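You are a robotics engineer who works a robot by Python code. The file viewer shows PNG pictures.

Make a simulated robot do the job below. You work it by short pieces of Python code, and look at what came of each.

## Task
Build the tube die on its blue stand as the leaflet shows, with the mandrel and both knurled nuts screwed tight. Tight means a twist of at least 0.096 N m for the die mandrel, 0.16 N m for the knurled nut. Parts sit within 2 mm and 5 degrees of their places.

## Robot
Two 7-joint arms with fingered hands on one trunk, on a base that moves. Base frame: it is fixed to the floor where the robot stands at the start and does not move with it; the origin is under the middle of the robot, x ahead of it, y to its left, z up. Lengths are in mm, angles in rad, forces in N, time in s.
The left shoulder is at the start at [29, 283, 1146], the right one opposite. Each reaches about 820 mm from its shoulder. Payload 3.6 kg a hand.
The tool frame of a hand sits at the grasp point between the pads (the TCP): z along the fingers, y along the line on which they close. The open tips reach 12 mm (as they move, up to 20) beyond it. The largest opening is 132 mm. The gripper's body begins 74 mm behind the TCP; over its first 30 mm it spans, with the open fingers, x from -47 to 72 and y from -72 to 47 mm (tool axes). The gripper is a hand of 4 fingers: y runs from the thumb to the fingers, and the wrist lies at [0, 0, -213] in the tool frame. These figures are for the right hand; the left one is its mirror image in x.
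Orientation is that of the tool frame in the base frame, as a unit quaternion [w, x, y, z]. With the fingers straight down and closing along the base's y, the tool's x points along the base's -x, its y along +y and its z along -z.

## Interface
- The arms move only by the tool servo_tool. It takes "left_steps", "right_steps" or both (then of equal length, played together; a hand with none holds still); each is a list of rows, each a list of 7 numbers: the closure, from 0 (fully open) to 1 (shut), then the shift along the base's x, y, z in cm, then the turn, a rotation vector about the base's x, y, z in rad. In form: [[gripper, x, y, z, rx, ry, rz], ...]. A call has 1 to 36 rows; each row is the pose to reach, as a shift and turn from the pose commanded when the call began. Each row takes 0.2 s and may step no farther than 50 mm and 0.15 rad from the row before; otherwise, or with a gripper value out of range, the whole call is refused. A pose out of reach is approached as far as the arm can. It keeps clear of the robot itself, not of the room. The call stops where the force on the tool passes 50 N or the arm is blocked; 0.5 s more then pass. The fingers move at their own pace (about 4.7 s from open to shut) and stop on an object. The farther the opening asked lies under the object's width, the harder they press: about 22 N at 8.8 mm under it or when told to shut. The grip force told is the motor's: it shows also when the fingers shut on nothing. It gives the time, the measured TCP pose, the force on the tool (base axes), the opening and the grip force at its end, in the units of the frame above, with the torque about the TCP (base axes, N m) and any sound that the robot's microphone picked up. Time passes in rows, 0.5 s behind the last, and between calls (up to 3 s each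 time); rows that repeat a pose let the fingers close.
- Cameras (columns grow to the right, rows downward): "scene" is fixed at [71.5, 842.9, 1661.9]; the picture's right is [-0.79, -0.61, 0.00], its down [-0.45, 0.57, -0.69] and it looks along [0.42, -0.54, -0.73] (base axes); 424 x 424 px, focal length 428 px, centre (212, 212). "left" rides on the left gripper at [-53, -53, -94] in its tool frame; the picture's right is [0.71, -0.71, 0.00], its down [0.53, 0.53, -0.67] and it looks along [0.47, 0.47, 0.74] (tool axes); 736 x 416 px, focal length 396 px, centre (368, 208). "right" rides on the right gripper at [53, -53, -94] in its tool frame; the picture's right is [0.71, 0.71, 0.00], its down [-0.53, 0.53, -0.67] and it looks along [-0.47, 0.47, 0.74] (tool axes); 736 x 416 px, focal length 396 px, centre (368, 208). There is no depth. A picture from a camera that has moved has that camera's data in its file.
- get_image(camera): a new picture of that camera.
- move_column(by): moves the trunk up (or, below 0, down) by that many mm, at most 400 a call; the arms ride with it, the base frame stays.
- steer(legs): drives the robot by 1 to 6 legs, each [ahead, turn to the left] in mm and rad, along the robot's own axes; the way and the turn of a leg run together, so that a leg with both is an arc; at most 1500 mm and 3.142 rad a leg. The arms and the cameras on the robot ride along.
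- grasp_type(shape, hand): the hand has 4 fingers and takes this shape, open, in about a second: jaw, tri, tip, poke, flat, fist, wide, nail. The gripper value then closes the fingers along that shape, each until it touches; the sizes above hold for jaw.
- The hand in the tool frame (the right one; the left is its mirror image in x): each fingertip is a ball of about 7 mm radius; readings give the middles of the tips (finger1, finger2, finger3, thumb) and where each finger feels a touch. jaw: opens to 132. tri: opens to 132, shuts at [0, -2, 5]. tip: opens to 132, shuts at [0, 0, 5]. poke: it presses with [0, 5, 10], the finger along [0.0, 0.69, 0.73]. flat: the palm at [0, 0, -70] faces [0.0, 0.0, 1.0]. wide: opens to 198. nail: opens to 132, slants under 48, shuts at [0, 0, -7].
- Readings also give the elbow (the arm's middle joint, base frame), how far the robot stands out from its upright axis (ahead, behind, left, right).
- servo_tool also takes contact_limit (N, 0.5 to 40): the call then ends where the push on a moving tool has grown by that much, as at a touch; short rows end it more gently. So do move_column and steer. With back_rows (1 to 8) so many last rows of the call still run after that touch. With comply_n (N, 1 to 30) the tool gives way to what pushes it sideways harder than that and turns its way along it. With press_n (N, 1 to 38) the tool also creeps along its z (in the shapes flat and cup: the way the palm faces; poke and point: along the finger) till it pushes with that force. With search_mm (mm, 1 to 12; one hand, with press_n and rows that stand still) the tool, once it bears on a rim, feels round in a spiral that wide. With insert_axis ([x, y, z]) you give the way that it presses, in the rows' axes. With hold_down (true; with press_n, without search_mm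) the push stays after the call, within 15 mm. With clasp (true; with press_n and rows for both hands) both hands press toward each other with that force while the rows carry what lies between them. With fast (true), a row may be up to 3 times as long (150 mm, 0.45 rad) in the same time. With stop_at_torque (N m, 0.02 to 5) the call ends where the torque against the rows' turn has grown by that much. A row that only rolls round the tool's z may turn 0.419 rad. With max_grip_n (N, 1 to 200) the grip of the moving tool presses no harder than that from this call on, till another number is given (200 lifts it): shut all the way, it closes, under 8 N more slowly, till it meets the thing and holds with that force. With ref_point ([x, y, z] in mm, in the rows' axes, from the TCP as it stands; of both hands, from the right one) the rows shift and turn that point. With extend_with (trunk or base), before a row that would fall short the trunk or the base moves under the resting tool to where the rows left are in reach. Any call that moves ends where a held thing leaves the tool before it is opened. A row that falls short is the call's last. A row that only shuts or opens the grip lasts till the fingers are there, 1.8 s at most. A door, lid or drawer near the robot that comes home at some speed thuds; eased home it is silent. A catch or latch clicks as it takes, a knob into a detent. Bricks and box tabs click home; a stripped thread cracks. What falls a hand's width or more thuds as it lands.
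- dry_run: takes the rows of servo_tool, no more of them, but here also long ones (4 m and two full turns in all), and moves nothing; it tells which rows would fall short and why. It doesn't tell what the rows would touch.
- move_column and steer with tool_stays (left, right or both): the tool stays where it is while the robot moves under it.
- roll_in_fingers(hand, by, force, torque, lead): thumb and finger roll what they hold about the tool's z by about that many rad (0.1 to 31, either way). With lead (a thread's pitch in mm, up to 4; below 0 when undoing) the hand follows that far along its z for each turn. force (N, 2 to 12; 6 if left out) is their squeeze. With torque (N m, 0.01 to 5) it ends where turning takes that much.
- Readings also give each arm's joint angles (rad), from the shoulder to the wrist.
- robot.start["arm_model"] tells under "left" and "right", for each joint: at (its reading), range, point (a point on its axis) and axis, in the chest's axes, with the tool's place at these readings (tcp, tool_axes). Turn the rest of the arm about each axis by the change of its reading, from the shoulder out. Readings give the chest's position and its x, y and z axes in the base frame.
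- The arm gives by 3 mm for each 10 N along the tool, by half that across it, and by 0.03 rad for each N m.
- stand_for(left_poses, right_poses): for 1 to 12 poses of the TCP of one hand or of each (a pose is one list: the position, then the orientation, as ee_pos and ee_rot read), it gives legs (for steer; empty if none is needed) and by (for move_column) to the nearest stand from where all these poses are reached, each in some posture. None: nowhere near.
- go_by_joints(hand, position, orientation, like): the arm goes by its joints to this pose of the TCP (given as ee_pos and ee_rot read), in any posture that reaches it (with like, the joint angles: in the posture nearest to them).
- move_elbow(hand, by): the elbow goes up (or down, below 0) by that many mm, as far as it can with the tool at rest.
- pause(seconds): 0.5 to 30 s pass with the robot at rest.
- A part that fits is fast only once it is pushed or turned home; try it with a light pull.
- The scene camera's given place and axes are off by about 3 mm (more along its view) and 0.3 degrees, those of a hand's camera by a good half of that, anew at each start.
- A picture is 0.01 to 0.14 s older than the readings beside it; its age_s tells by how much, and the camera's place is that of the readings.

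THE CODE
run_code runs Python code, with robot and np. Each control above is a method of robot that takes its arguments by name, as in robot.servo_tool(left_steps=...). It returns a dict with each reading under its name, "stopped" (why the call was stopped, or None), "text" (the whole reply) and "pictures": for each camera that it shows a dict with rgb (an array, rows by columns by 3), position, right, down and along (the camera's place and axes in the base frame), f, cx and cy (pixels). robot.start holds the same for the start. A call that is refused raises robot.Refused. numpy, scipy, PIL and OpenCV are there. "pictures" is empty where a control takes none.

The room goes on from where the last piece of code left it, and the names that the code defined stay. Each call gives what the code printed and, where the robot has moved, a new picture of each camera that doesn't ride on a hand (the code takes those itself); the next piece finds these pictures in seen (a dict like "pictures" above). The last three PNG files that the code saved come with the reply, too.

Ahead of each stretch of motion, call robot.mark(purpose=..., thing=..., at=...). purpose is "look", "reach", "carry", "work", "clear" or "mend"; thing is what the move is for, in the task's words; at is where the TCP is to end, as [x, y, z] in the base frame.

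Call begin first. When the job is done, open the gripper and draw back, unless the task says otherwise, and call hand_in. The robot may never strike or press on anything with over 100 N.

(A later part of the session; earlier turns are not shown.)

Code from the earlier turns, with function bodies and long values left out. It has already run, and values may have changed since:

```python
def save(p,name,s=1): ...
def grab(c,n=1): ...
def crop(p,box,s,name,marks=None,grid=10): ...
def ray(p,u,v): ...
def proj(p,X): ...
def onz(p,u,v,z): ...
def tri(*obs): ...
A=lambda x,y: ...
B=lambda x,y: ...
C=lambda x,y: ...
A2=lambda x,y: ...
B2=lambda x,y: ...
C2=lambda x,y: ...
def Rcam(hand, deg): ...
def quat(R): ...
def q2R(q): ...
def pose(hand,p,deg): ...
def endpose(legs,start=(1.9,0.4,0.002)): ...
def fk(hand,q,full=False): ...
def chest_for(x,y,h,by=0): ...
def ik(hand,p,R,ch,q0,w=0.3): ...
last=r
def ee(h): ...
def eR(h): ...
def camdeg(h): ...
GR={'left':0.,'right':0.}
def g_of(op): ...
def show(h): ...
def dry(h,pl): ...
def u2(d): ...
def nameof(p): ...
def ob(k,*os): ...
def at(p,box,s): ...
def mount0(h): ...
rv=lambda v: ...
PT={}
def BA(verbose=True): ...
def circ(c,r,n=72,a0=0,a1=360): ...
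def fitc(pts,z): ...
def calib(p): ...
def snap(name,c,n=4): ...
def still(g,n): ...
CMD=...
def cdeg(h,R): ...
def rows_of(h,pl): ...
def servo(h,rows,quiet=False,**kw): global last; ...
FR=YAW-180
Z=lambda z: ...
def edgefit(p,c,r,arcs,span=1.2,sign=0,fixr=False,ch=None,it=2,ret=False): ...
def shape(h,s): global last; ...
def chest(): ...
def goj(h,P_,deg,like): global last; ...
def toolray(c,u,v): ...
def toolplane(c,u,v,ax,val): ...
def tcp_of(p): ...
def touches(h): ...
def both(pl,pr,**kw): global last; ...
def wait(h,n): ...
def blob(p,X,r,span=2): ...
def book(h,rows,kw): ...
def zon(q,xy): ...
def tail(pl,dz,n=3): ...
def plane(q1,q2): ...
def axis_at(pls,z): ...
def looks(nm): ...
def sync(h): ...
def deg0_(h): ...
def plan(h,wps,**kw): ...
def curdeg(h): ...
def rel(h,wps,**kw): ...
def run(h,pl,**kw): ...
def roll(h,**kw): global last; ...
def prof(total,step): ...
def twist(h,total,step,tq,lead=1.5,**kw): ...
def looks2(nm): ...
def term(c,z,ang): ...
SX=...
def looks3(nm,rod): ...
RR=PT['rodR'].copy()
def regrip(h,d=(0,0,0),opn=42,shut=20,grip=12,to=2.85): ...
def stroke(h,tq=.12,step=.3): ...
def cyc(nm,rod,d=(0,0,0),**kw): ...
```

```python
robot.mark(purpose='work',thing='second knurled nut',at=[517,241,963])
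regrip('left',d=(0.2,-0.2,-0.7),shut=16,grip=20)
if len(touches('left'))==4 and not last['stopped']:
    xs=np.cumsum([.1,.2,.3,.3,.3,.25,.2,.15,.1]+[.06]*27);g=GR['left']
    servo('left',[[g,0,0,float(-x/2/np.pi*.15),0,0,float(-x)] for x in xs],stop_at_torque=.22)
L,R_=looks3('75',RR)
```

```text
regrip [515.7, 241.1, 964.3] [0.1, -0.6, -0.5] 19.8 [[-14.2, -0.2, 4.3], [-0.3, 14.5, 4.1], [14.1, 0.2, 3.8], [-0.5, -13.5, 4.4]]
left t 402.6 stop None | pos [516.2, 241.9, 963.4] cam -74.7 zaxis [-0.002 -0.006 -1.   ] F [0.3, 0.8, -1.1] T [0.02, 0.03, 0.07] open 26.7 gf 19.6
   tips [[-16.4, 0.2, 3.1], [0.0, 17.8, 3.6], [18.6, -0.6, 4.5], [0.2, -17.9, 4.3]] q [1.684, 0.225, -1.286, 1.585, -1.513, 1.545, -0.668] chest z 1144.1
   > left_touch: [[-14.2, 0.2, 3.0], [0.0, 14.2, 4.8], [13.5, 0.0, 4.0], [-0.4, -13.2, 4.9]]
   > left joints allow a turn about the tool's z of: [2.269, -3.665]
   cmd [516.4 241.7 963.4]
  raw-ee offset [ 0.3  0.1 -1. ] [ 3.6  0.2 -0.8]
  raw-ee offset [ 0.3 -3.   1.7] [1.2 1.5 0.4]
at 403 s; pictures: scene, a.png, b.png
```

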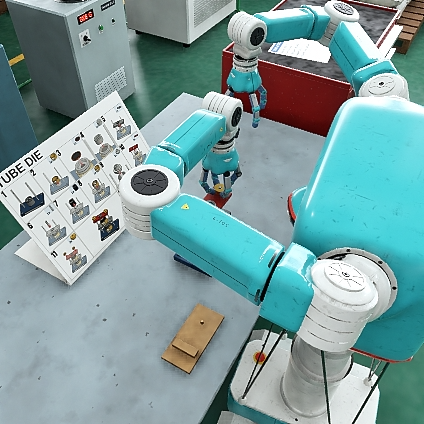

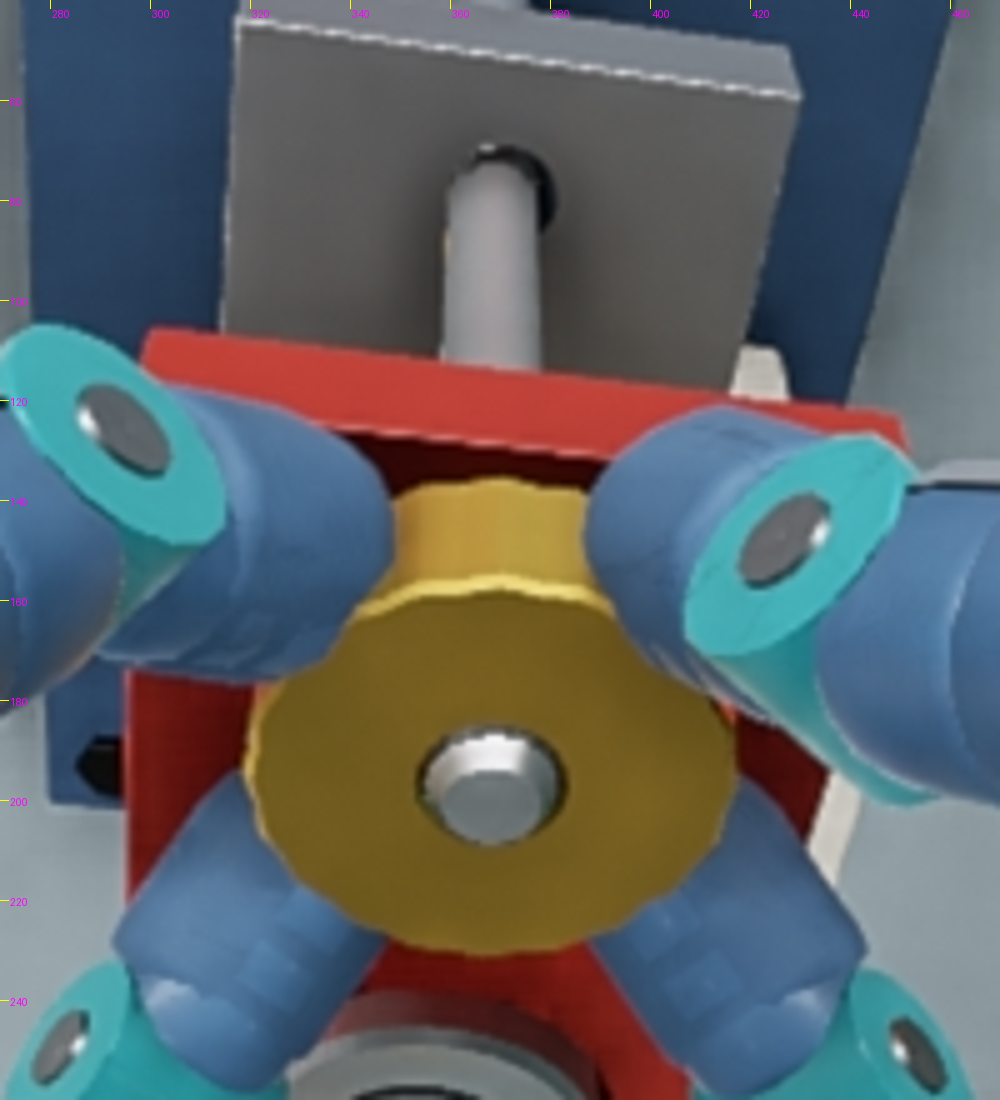

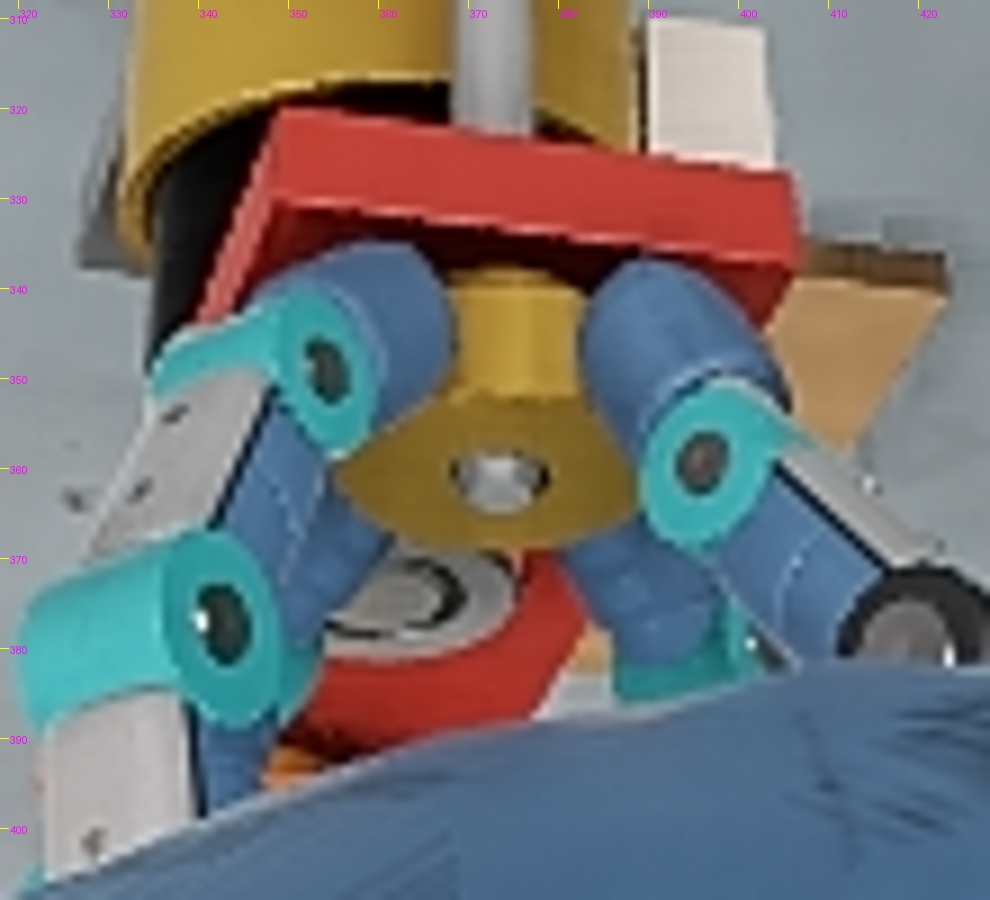

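```python
robot.mark(purpose='work',thing='second knurled nut',at=[516,242,963])
twist('left',1.4,0.045,0.2)
L,R_=looks3('76',RR)
```

```text
left t 406.4 stop stopped in row 11 (left hand): the torque grew by the amount asked; the commanded pose is now the measured one | pos [516.1, 241.9, 963.0] cam -97.6 zaxis [-0.007 -0.005 -1.   ] F [1.2, -1.2, -0.3] T [-0.01, -0.01, 0.13] open 26.7 gf 20.5
   tips [[-16.4, 0.2, 3.1], [0.0, 17.8, 3.6], [18.6, -0.6, 4.5], [0.2, -17.9, 4.3]] q [1.679, 0.223, -1.283, 1.583, -1.517, 1.55, -1.068] chest z 1144.1
   > left_touch: [[-14.0, 0.2, 3.5], [0.6, 14.0, 3.9], [14.1, -0.4, 3.6], [0.3, -13.6, 4.3]]
   > left joints allow a turn about the tool's z of: [1.92, -4.014]
   > stopped in row 11 (left hand): the torque grew by the amount asked; the commanded pose is now the measured one
   cmd [516.3 242.2 963.3]
  raw-ee offset [-0.1  1.9  0.9] [ 2.3 -2.8 -1.7]
  raw-ee offset [ 0.3 -3.   1.7] [1.6 1.4 0.3]
at 406 s; pictures: scene, a.png, b.png
```

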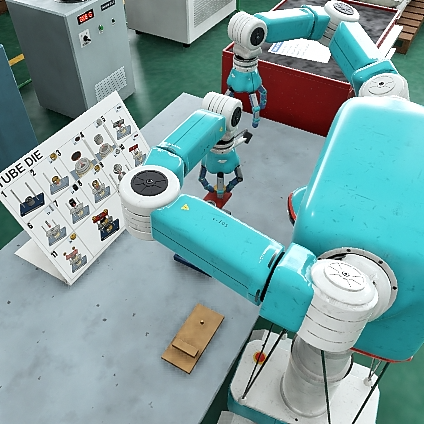

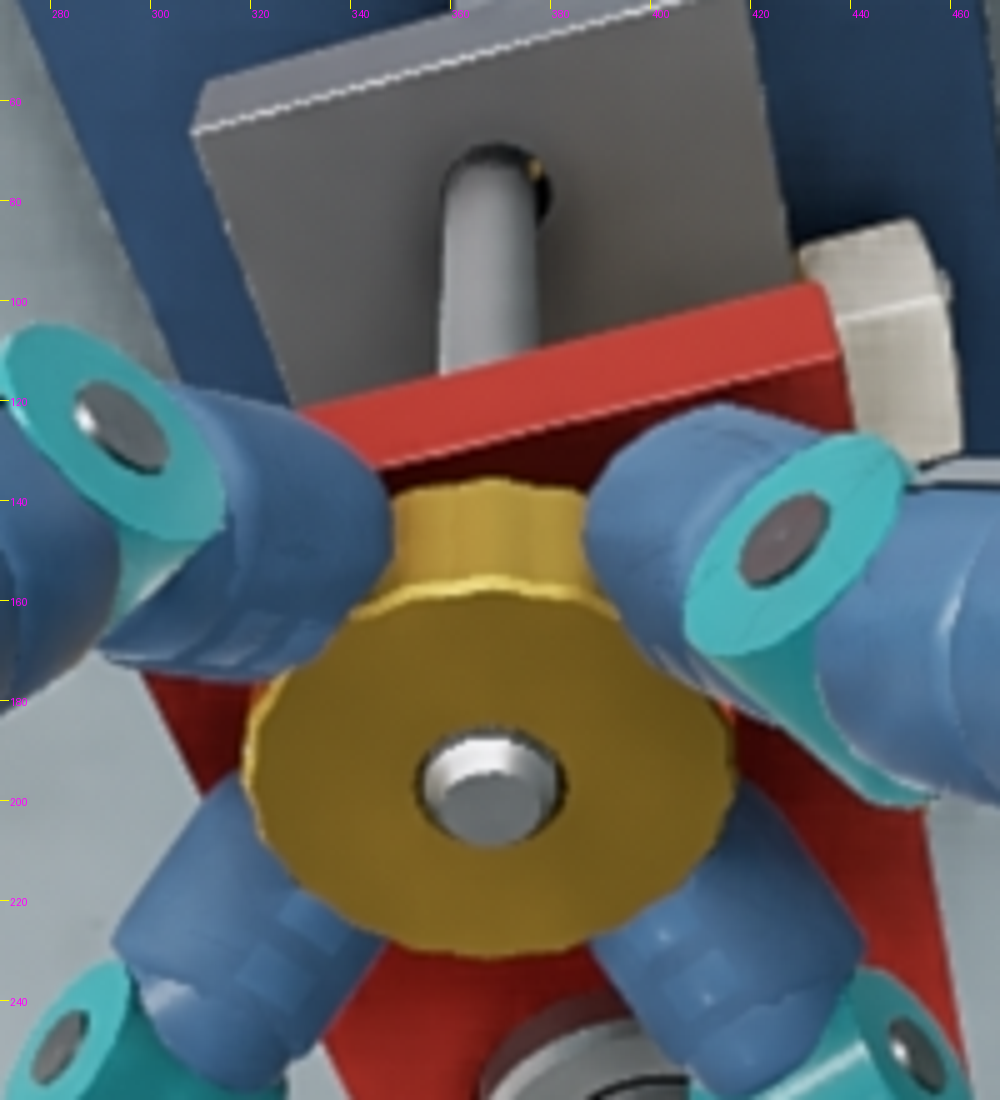

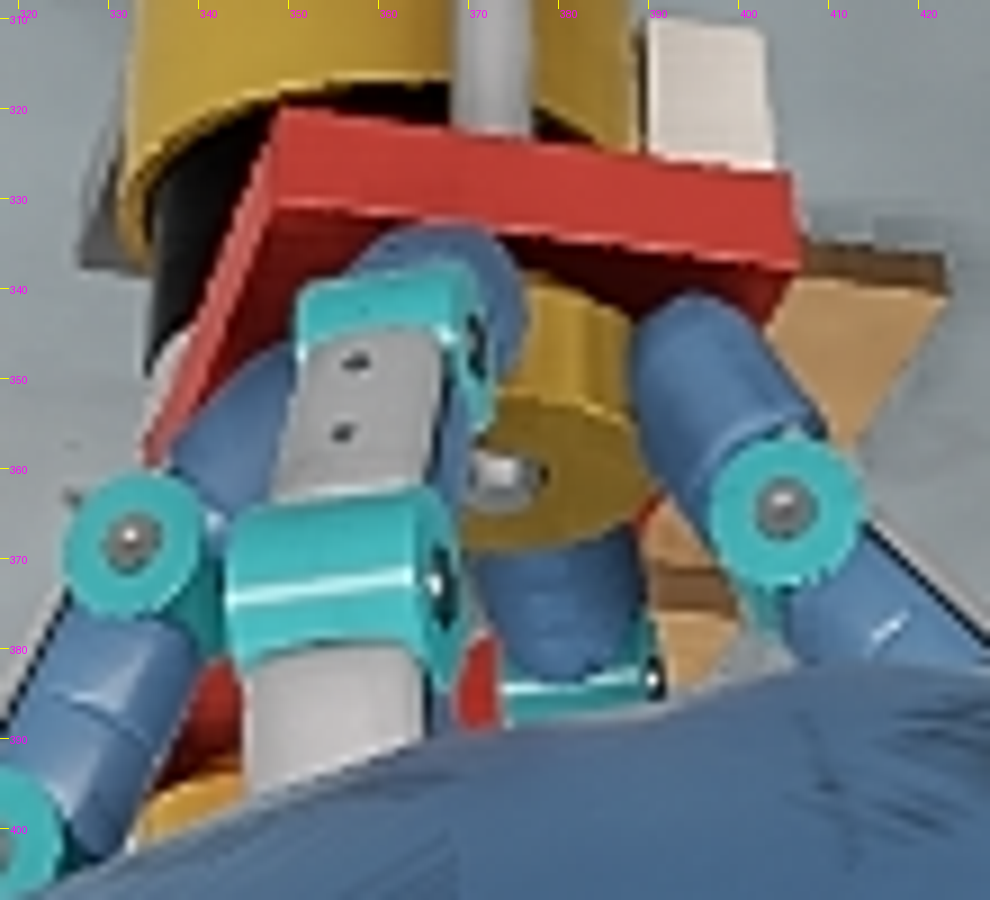

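```python
g=GR['left']
servo('left',[[g,0,0,0,0,0,-x] for x in (.02,.045,.065,.075,.075)],stop_at_torque=.26)
```

```text
left t 408.3 stop None | pos [516.1, 241.9, 963.1] cam -101.7 zaxis [-0.007 -0.005 -1.   ] F [2.3, -2.2, 0.0] T [0.01, 0.01, 0.28] open 26.6 gf 20.1
   tips [[-16.4, 0.2, 3.1], [0.0, 17.8, 3.6], [18.6, -0.6, 4.5], [0.2, -17.9, 4.3]] q [1.679, 0.222, -1.281, 1.581, -1.515, 1.552, -1.141] chest z 1144.1
   > left_touch: [[-14.7, -0.3, 3.6], [0.2, 13.9, 4.3], [14.3, -0.6, 4.1], [0.3, -14.1, 4.0]]
   > left joints allow a turn about the tool's z of: [1.745, -4.189]
   cmd [516.3 242.2 963.3]
at 408 s; pictures: scene
```

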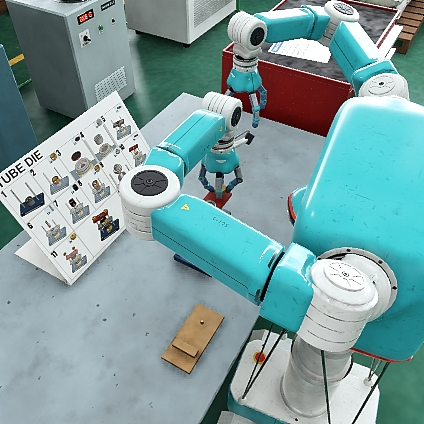

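```python
p=CMD['left'][0];R0=CMD['left'][1];g0=GR['left'];GR['left']=g_of(48)
pl=plan('left',[(p+Z(70),None,g_of(62)),(np.array([412,322,1060.]),-183,g_of(112))],v=90,w=.6,blend=30)
GR['left']=g0
pl=[(g_of(48),p.copy(),R0)]+pl
if dry('left',pl):
    robot.mark(purpose='clear',thing='second knurled nut',at=[412,322,1060])
    run('left',pl)
    L=snap('L77','left');R_=snap('R77','right');save(L,'a.png',2);save(R_,'b.png',2)
```

```text
18 rows: every row is in reach
left t 413.8 stop None | pos [412.0, 321.0, 1058.5] cam 176.6 zaxis [ 0.    -0.006 -1.   ] F [0.2, -0.4, 0.2] T [-0.02, 0.02, -0.01] open 110.9 gf 0.0
   tips [[-63.3, -0.2, 4.8], [0.2, 62.9, 6.6], [62.7, 0.2, 4.4], [0.3, -63.1, 4.8]] q [1.707, 0.522, -1.026, 2.105, -1.292, 1.709, -2.283] chest z 1143.3
   > left joints allow a turn about the tool's z of: [0.698, -6.283]
   cmd [ 412.  322. 1060.]
  raw-ee offset [-2.2  1.  -0.9] [-0.3 -0.1 -3. ]
  raw-ee offset [ 0.3 -3.   1.7] [1.5 1.3 0.3]
at 414 s; pictures: scene, a.png, b.png
```

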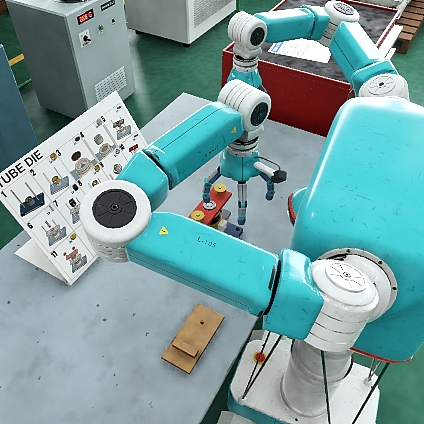

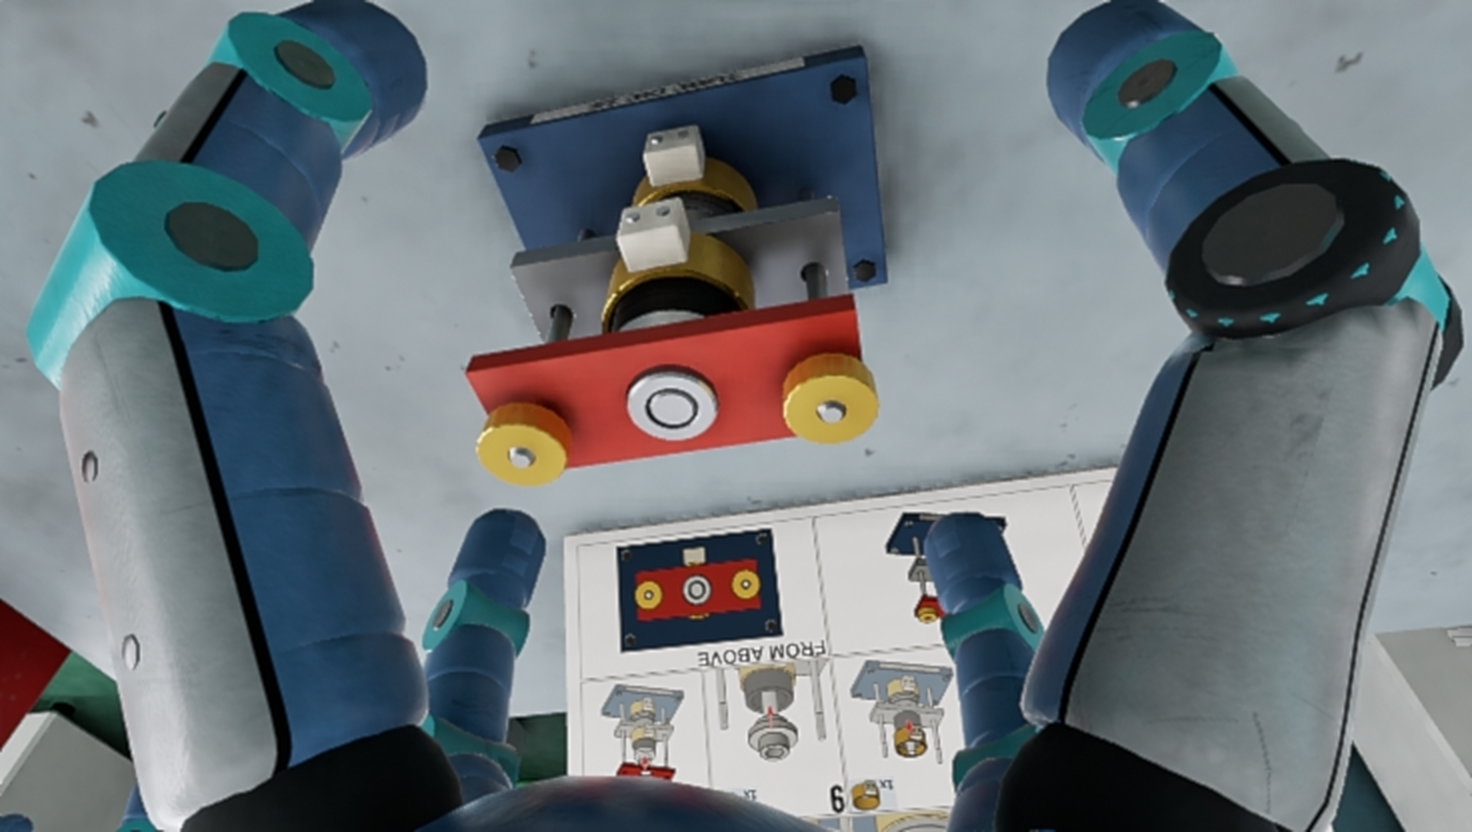

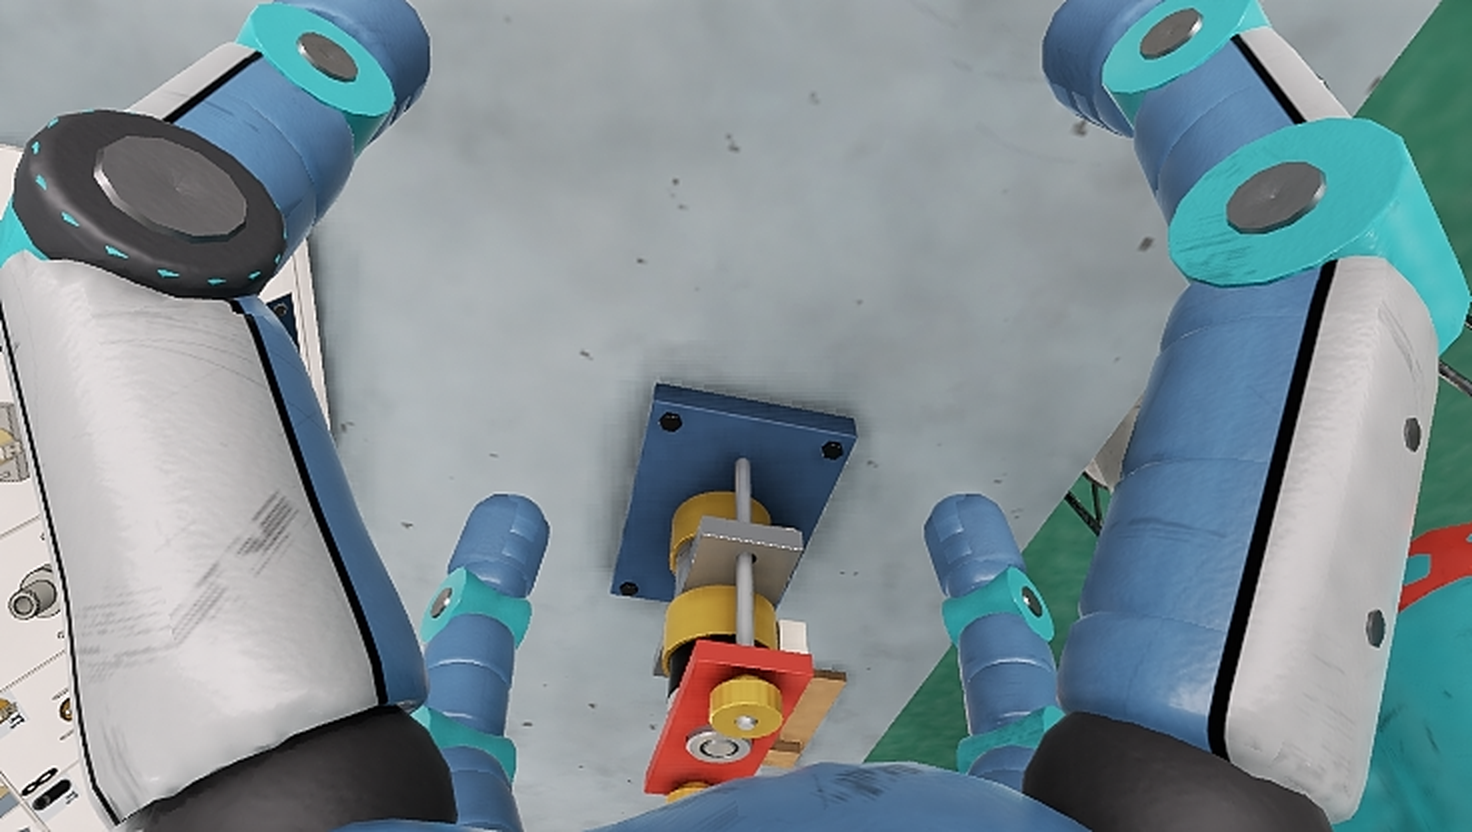

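```python
crop(L,(290,45,390,175),9,'a.png');crop(L,(225,15,455,255),5,'b.png',grid=20)
print(SX,FR if np.size(FR)<10 else '', {k:np.round(v,1) for k,v in PT.items()})
```

```text
[509.2 292.9   0. ] -171.5 {'bolt_fr': array([563.4, 226.4, 818.3]), 'bolt_nl': array([454.5, 360.1, 818.6]), 'bolt_fl': array([541.6, 372.9, 818.8]), 'rodR': array([516.5, 241.4, 966.1]), 'rodL': array([501.3, 344.1, 966.2]), 'adap': array([508.3, 292.8, 856.9]), 'adap_floor': array([508.6, 293. , 848.9]), 'c_nr': array([467.2, 201.3, 815.1]), 'c_nl': array([442.7, 369.1, 815. ]), 'c_fl': array([550.4, 385.6, 815.9]), 'c_nl_bot': array([442.1, 368.7, 802. ]), 'bush': array([408., 223., 832.]), 'red_h1': array([548.7, 149.3, 810.2]), 'red_h2': array([652. , 164.3, 810.6]), 'red_c1': array([539.4, 123.3, 810.3]), 'red_c2': array([532.2, 172.3, 810.3]), 'red_c3': array([661.3, 191.7, 809.5]), 'red_c4': array([668.1, 142.3, 809.8]), 'sp_h2': array([544.1,  33.4, 824.2]), 'sp_c3': array([553. ,  59.6, 824.4]), 'nut1': array([345.3, 367.3, 816.7]), 'nut2': array([634.6, 712.7, 815.4]), 'body': array([626.5, 563.5, 847.5]), 'mandrel': array([379.4, 481.9, 873.3]), 'w1': array([351.5, 436.8, 807.7]), 'w2': array([420.1, 447.4, 807.5]), 'spot1': array([600.8, 592.1, 800.6]), 'spot2': array([560.6, 608. , 800.6]), 'spot3': array([401.4, 324.5, 800.2]), 'screen': array([369.3, 551.5, 820.4]), 'w3': array([398. , 595.9, 807.3]), 'w4': array([329.1, 585.4, 807.8]), 'ridge3': array([395.6, 564.3, 816.7]), 'ridge4': array([340.8, 555.6, 817.9]), 'spot4': array([517.8, 558. , 800.5]), 'spot5': array([461.2, 573.7, 800.4]), 'breaker': array([542.4, 653.2, 816.8]), 'sp_h1': array([440.7,  18.4, 824.2]), 'sp_c4': array([560.1,  11. , 823.9]), 'sp_c1': array([432.5,  -7.8, 823.3]), 'spot6': array([479.7, -20.3,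 800.3]), 'spot7': array([585.6, -99.2, 799.3]), 'spot8': array([626.4, -23. , 799.9]), 'bolt_nr': array([476.1, 213.2, 818.9]), 'spot11': array([604.2, 151.6, 800.8]), 'spot10': array([721.8, 311.6, 801.4]), 'ridge1': array([398.3, 546.8, 816.4]), 'ridge2': array([343.2, 538.6, 817.1]), 'spot12': array([346.9, 679.4, 800.5]), 'sp_c2': array([424.5,  41.1, 824.5]), 'spot15': array([392.7,  56.9, 800.3]), 'brk2': array([509.2, 293.3, 870.2]), 'stud': array([509. , 294.1, 896.9]), 'h2': array([828.5, 119.4, 827.3]), 'leaf_br': array([750.2, 178.8, 804.4])}
at 414 s; pictures: a.png, b.png
```

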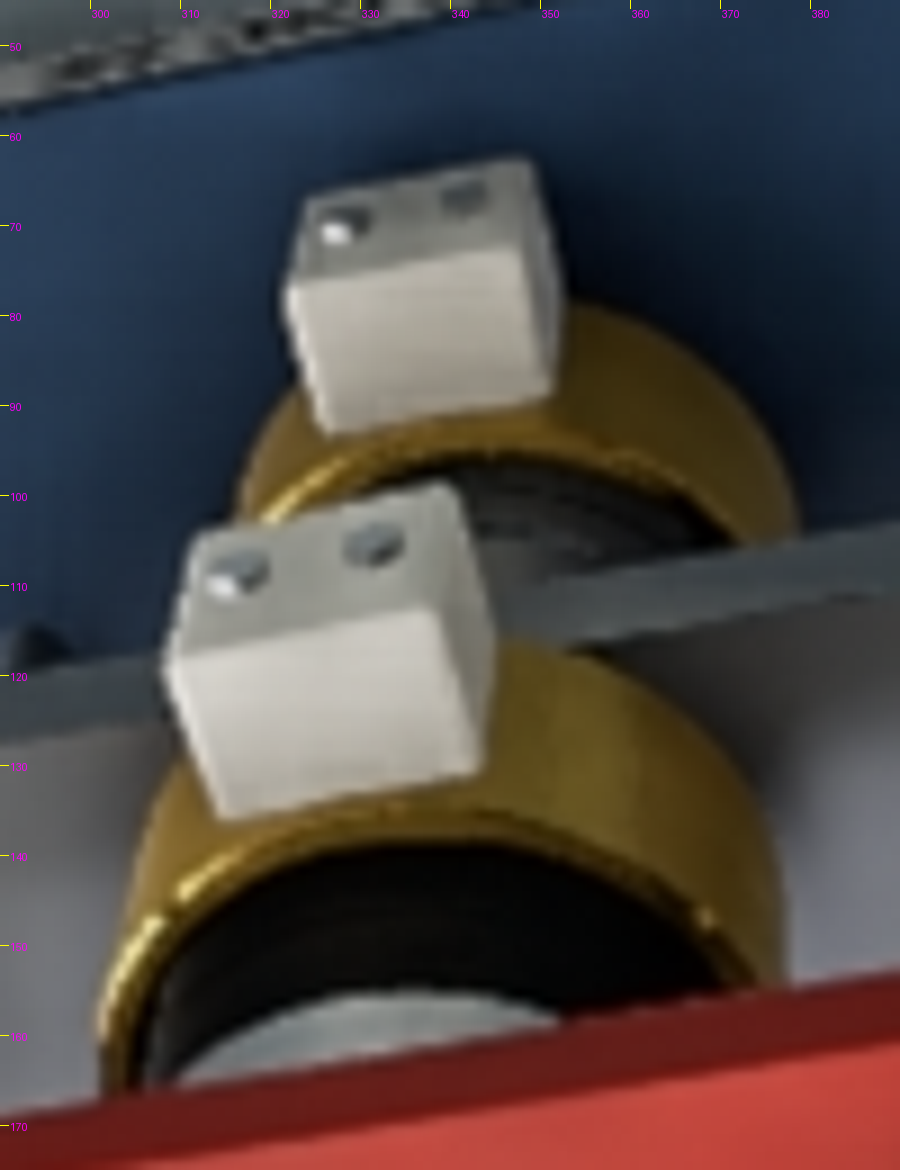

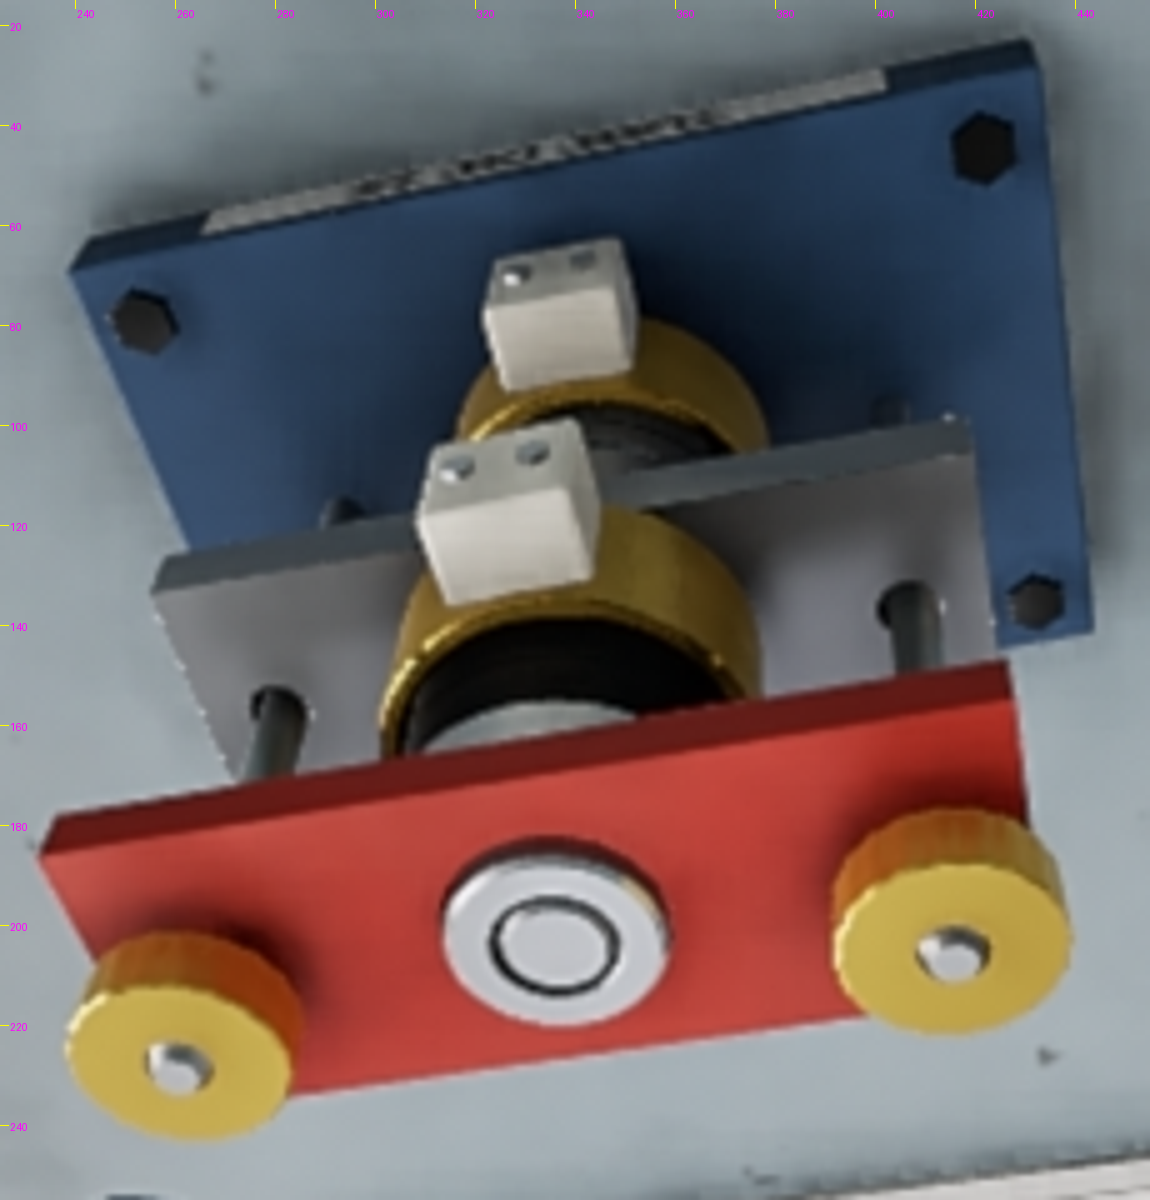

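```python
def ang(a,b,z,o,s):
    A=onz(L,o[0]+a[0]/s,o[1]+a[1]/s,z);B=onz(L,o[0]+b[0]/s,o[1]+b[1]/s,z);d=B-A;m=(A+B)/2-[508.7,293,0]
    return round(np.degrees(np.arctan2(d[1],d[0]))-90,1),round(np.linalg.norm(d),1),'mid (front, side)',round(-m@np.r_[u2(8.4)[:2],0],1),round(m@np.r_[u2(98.4)[:2],0],1)
print('stand',ang((69,270),(1040,63),815,(225,15),5))
print('spider',ang((152,594),(974,452),882,(225,15),5))
print('red',ang((40,857),(1015,698),946.5,(225,15),5))
print('rods',ang((177,1073),(953,959),966,(225,15),5))
print('term low',ang((285,287),(523,245),838,(290,45),9),ang((325,436),(553,394),838,(290,45),9))
print('term up',ang((167,663),(432,608),905,(290,45),9),ang((222,821),(482,770),905,(290,45),9))
```

```text
stand (np.float64(8.4), np.float64(168.5), 'mid (front, side)', np.float64(52.5), np.float64(1.5))
spider (np.float64(7.6), np.float64(129.0), 'mid (front, side)', np.float64(23.1), np.float64(0.8))
red (np.float64(8.1), np.float64(129.4), 'mid (front, side)', np.float64(23.0), np.float64(-0.1))
rods (np.float64(8.2), np.float64(103.2), 'mid (front, side)', np.float64(-1.1), np.float64(0.6))
term low (np.float64(6.9), np.float64(22.2), 'mid (front, side)', np.float64(40.0), np.float64(1.9)) (np.float64(7.7), np.float64(21.9), 'mid (front, side)', np.float64(25.5), np.float64(1.4))
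term up (np.float64(9.5), np.float64(21.3), 'mid (front, side)', np.float64(40.3), np.float64(-1.6)) (np.float64(9.3), np.float64(21.5), 'mid (front, side)', np.float64(25.9), np.float64(-1.5))
at 414 s; pictures: none, as the robot has not moved
```

Request:
hand_in()

```text
Handed in.
```

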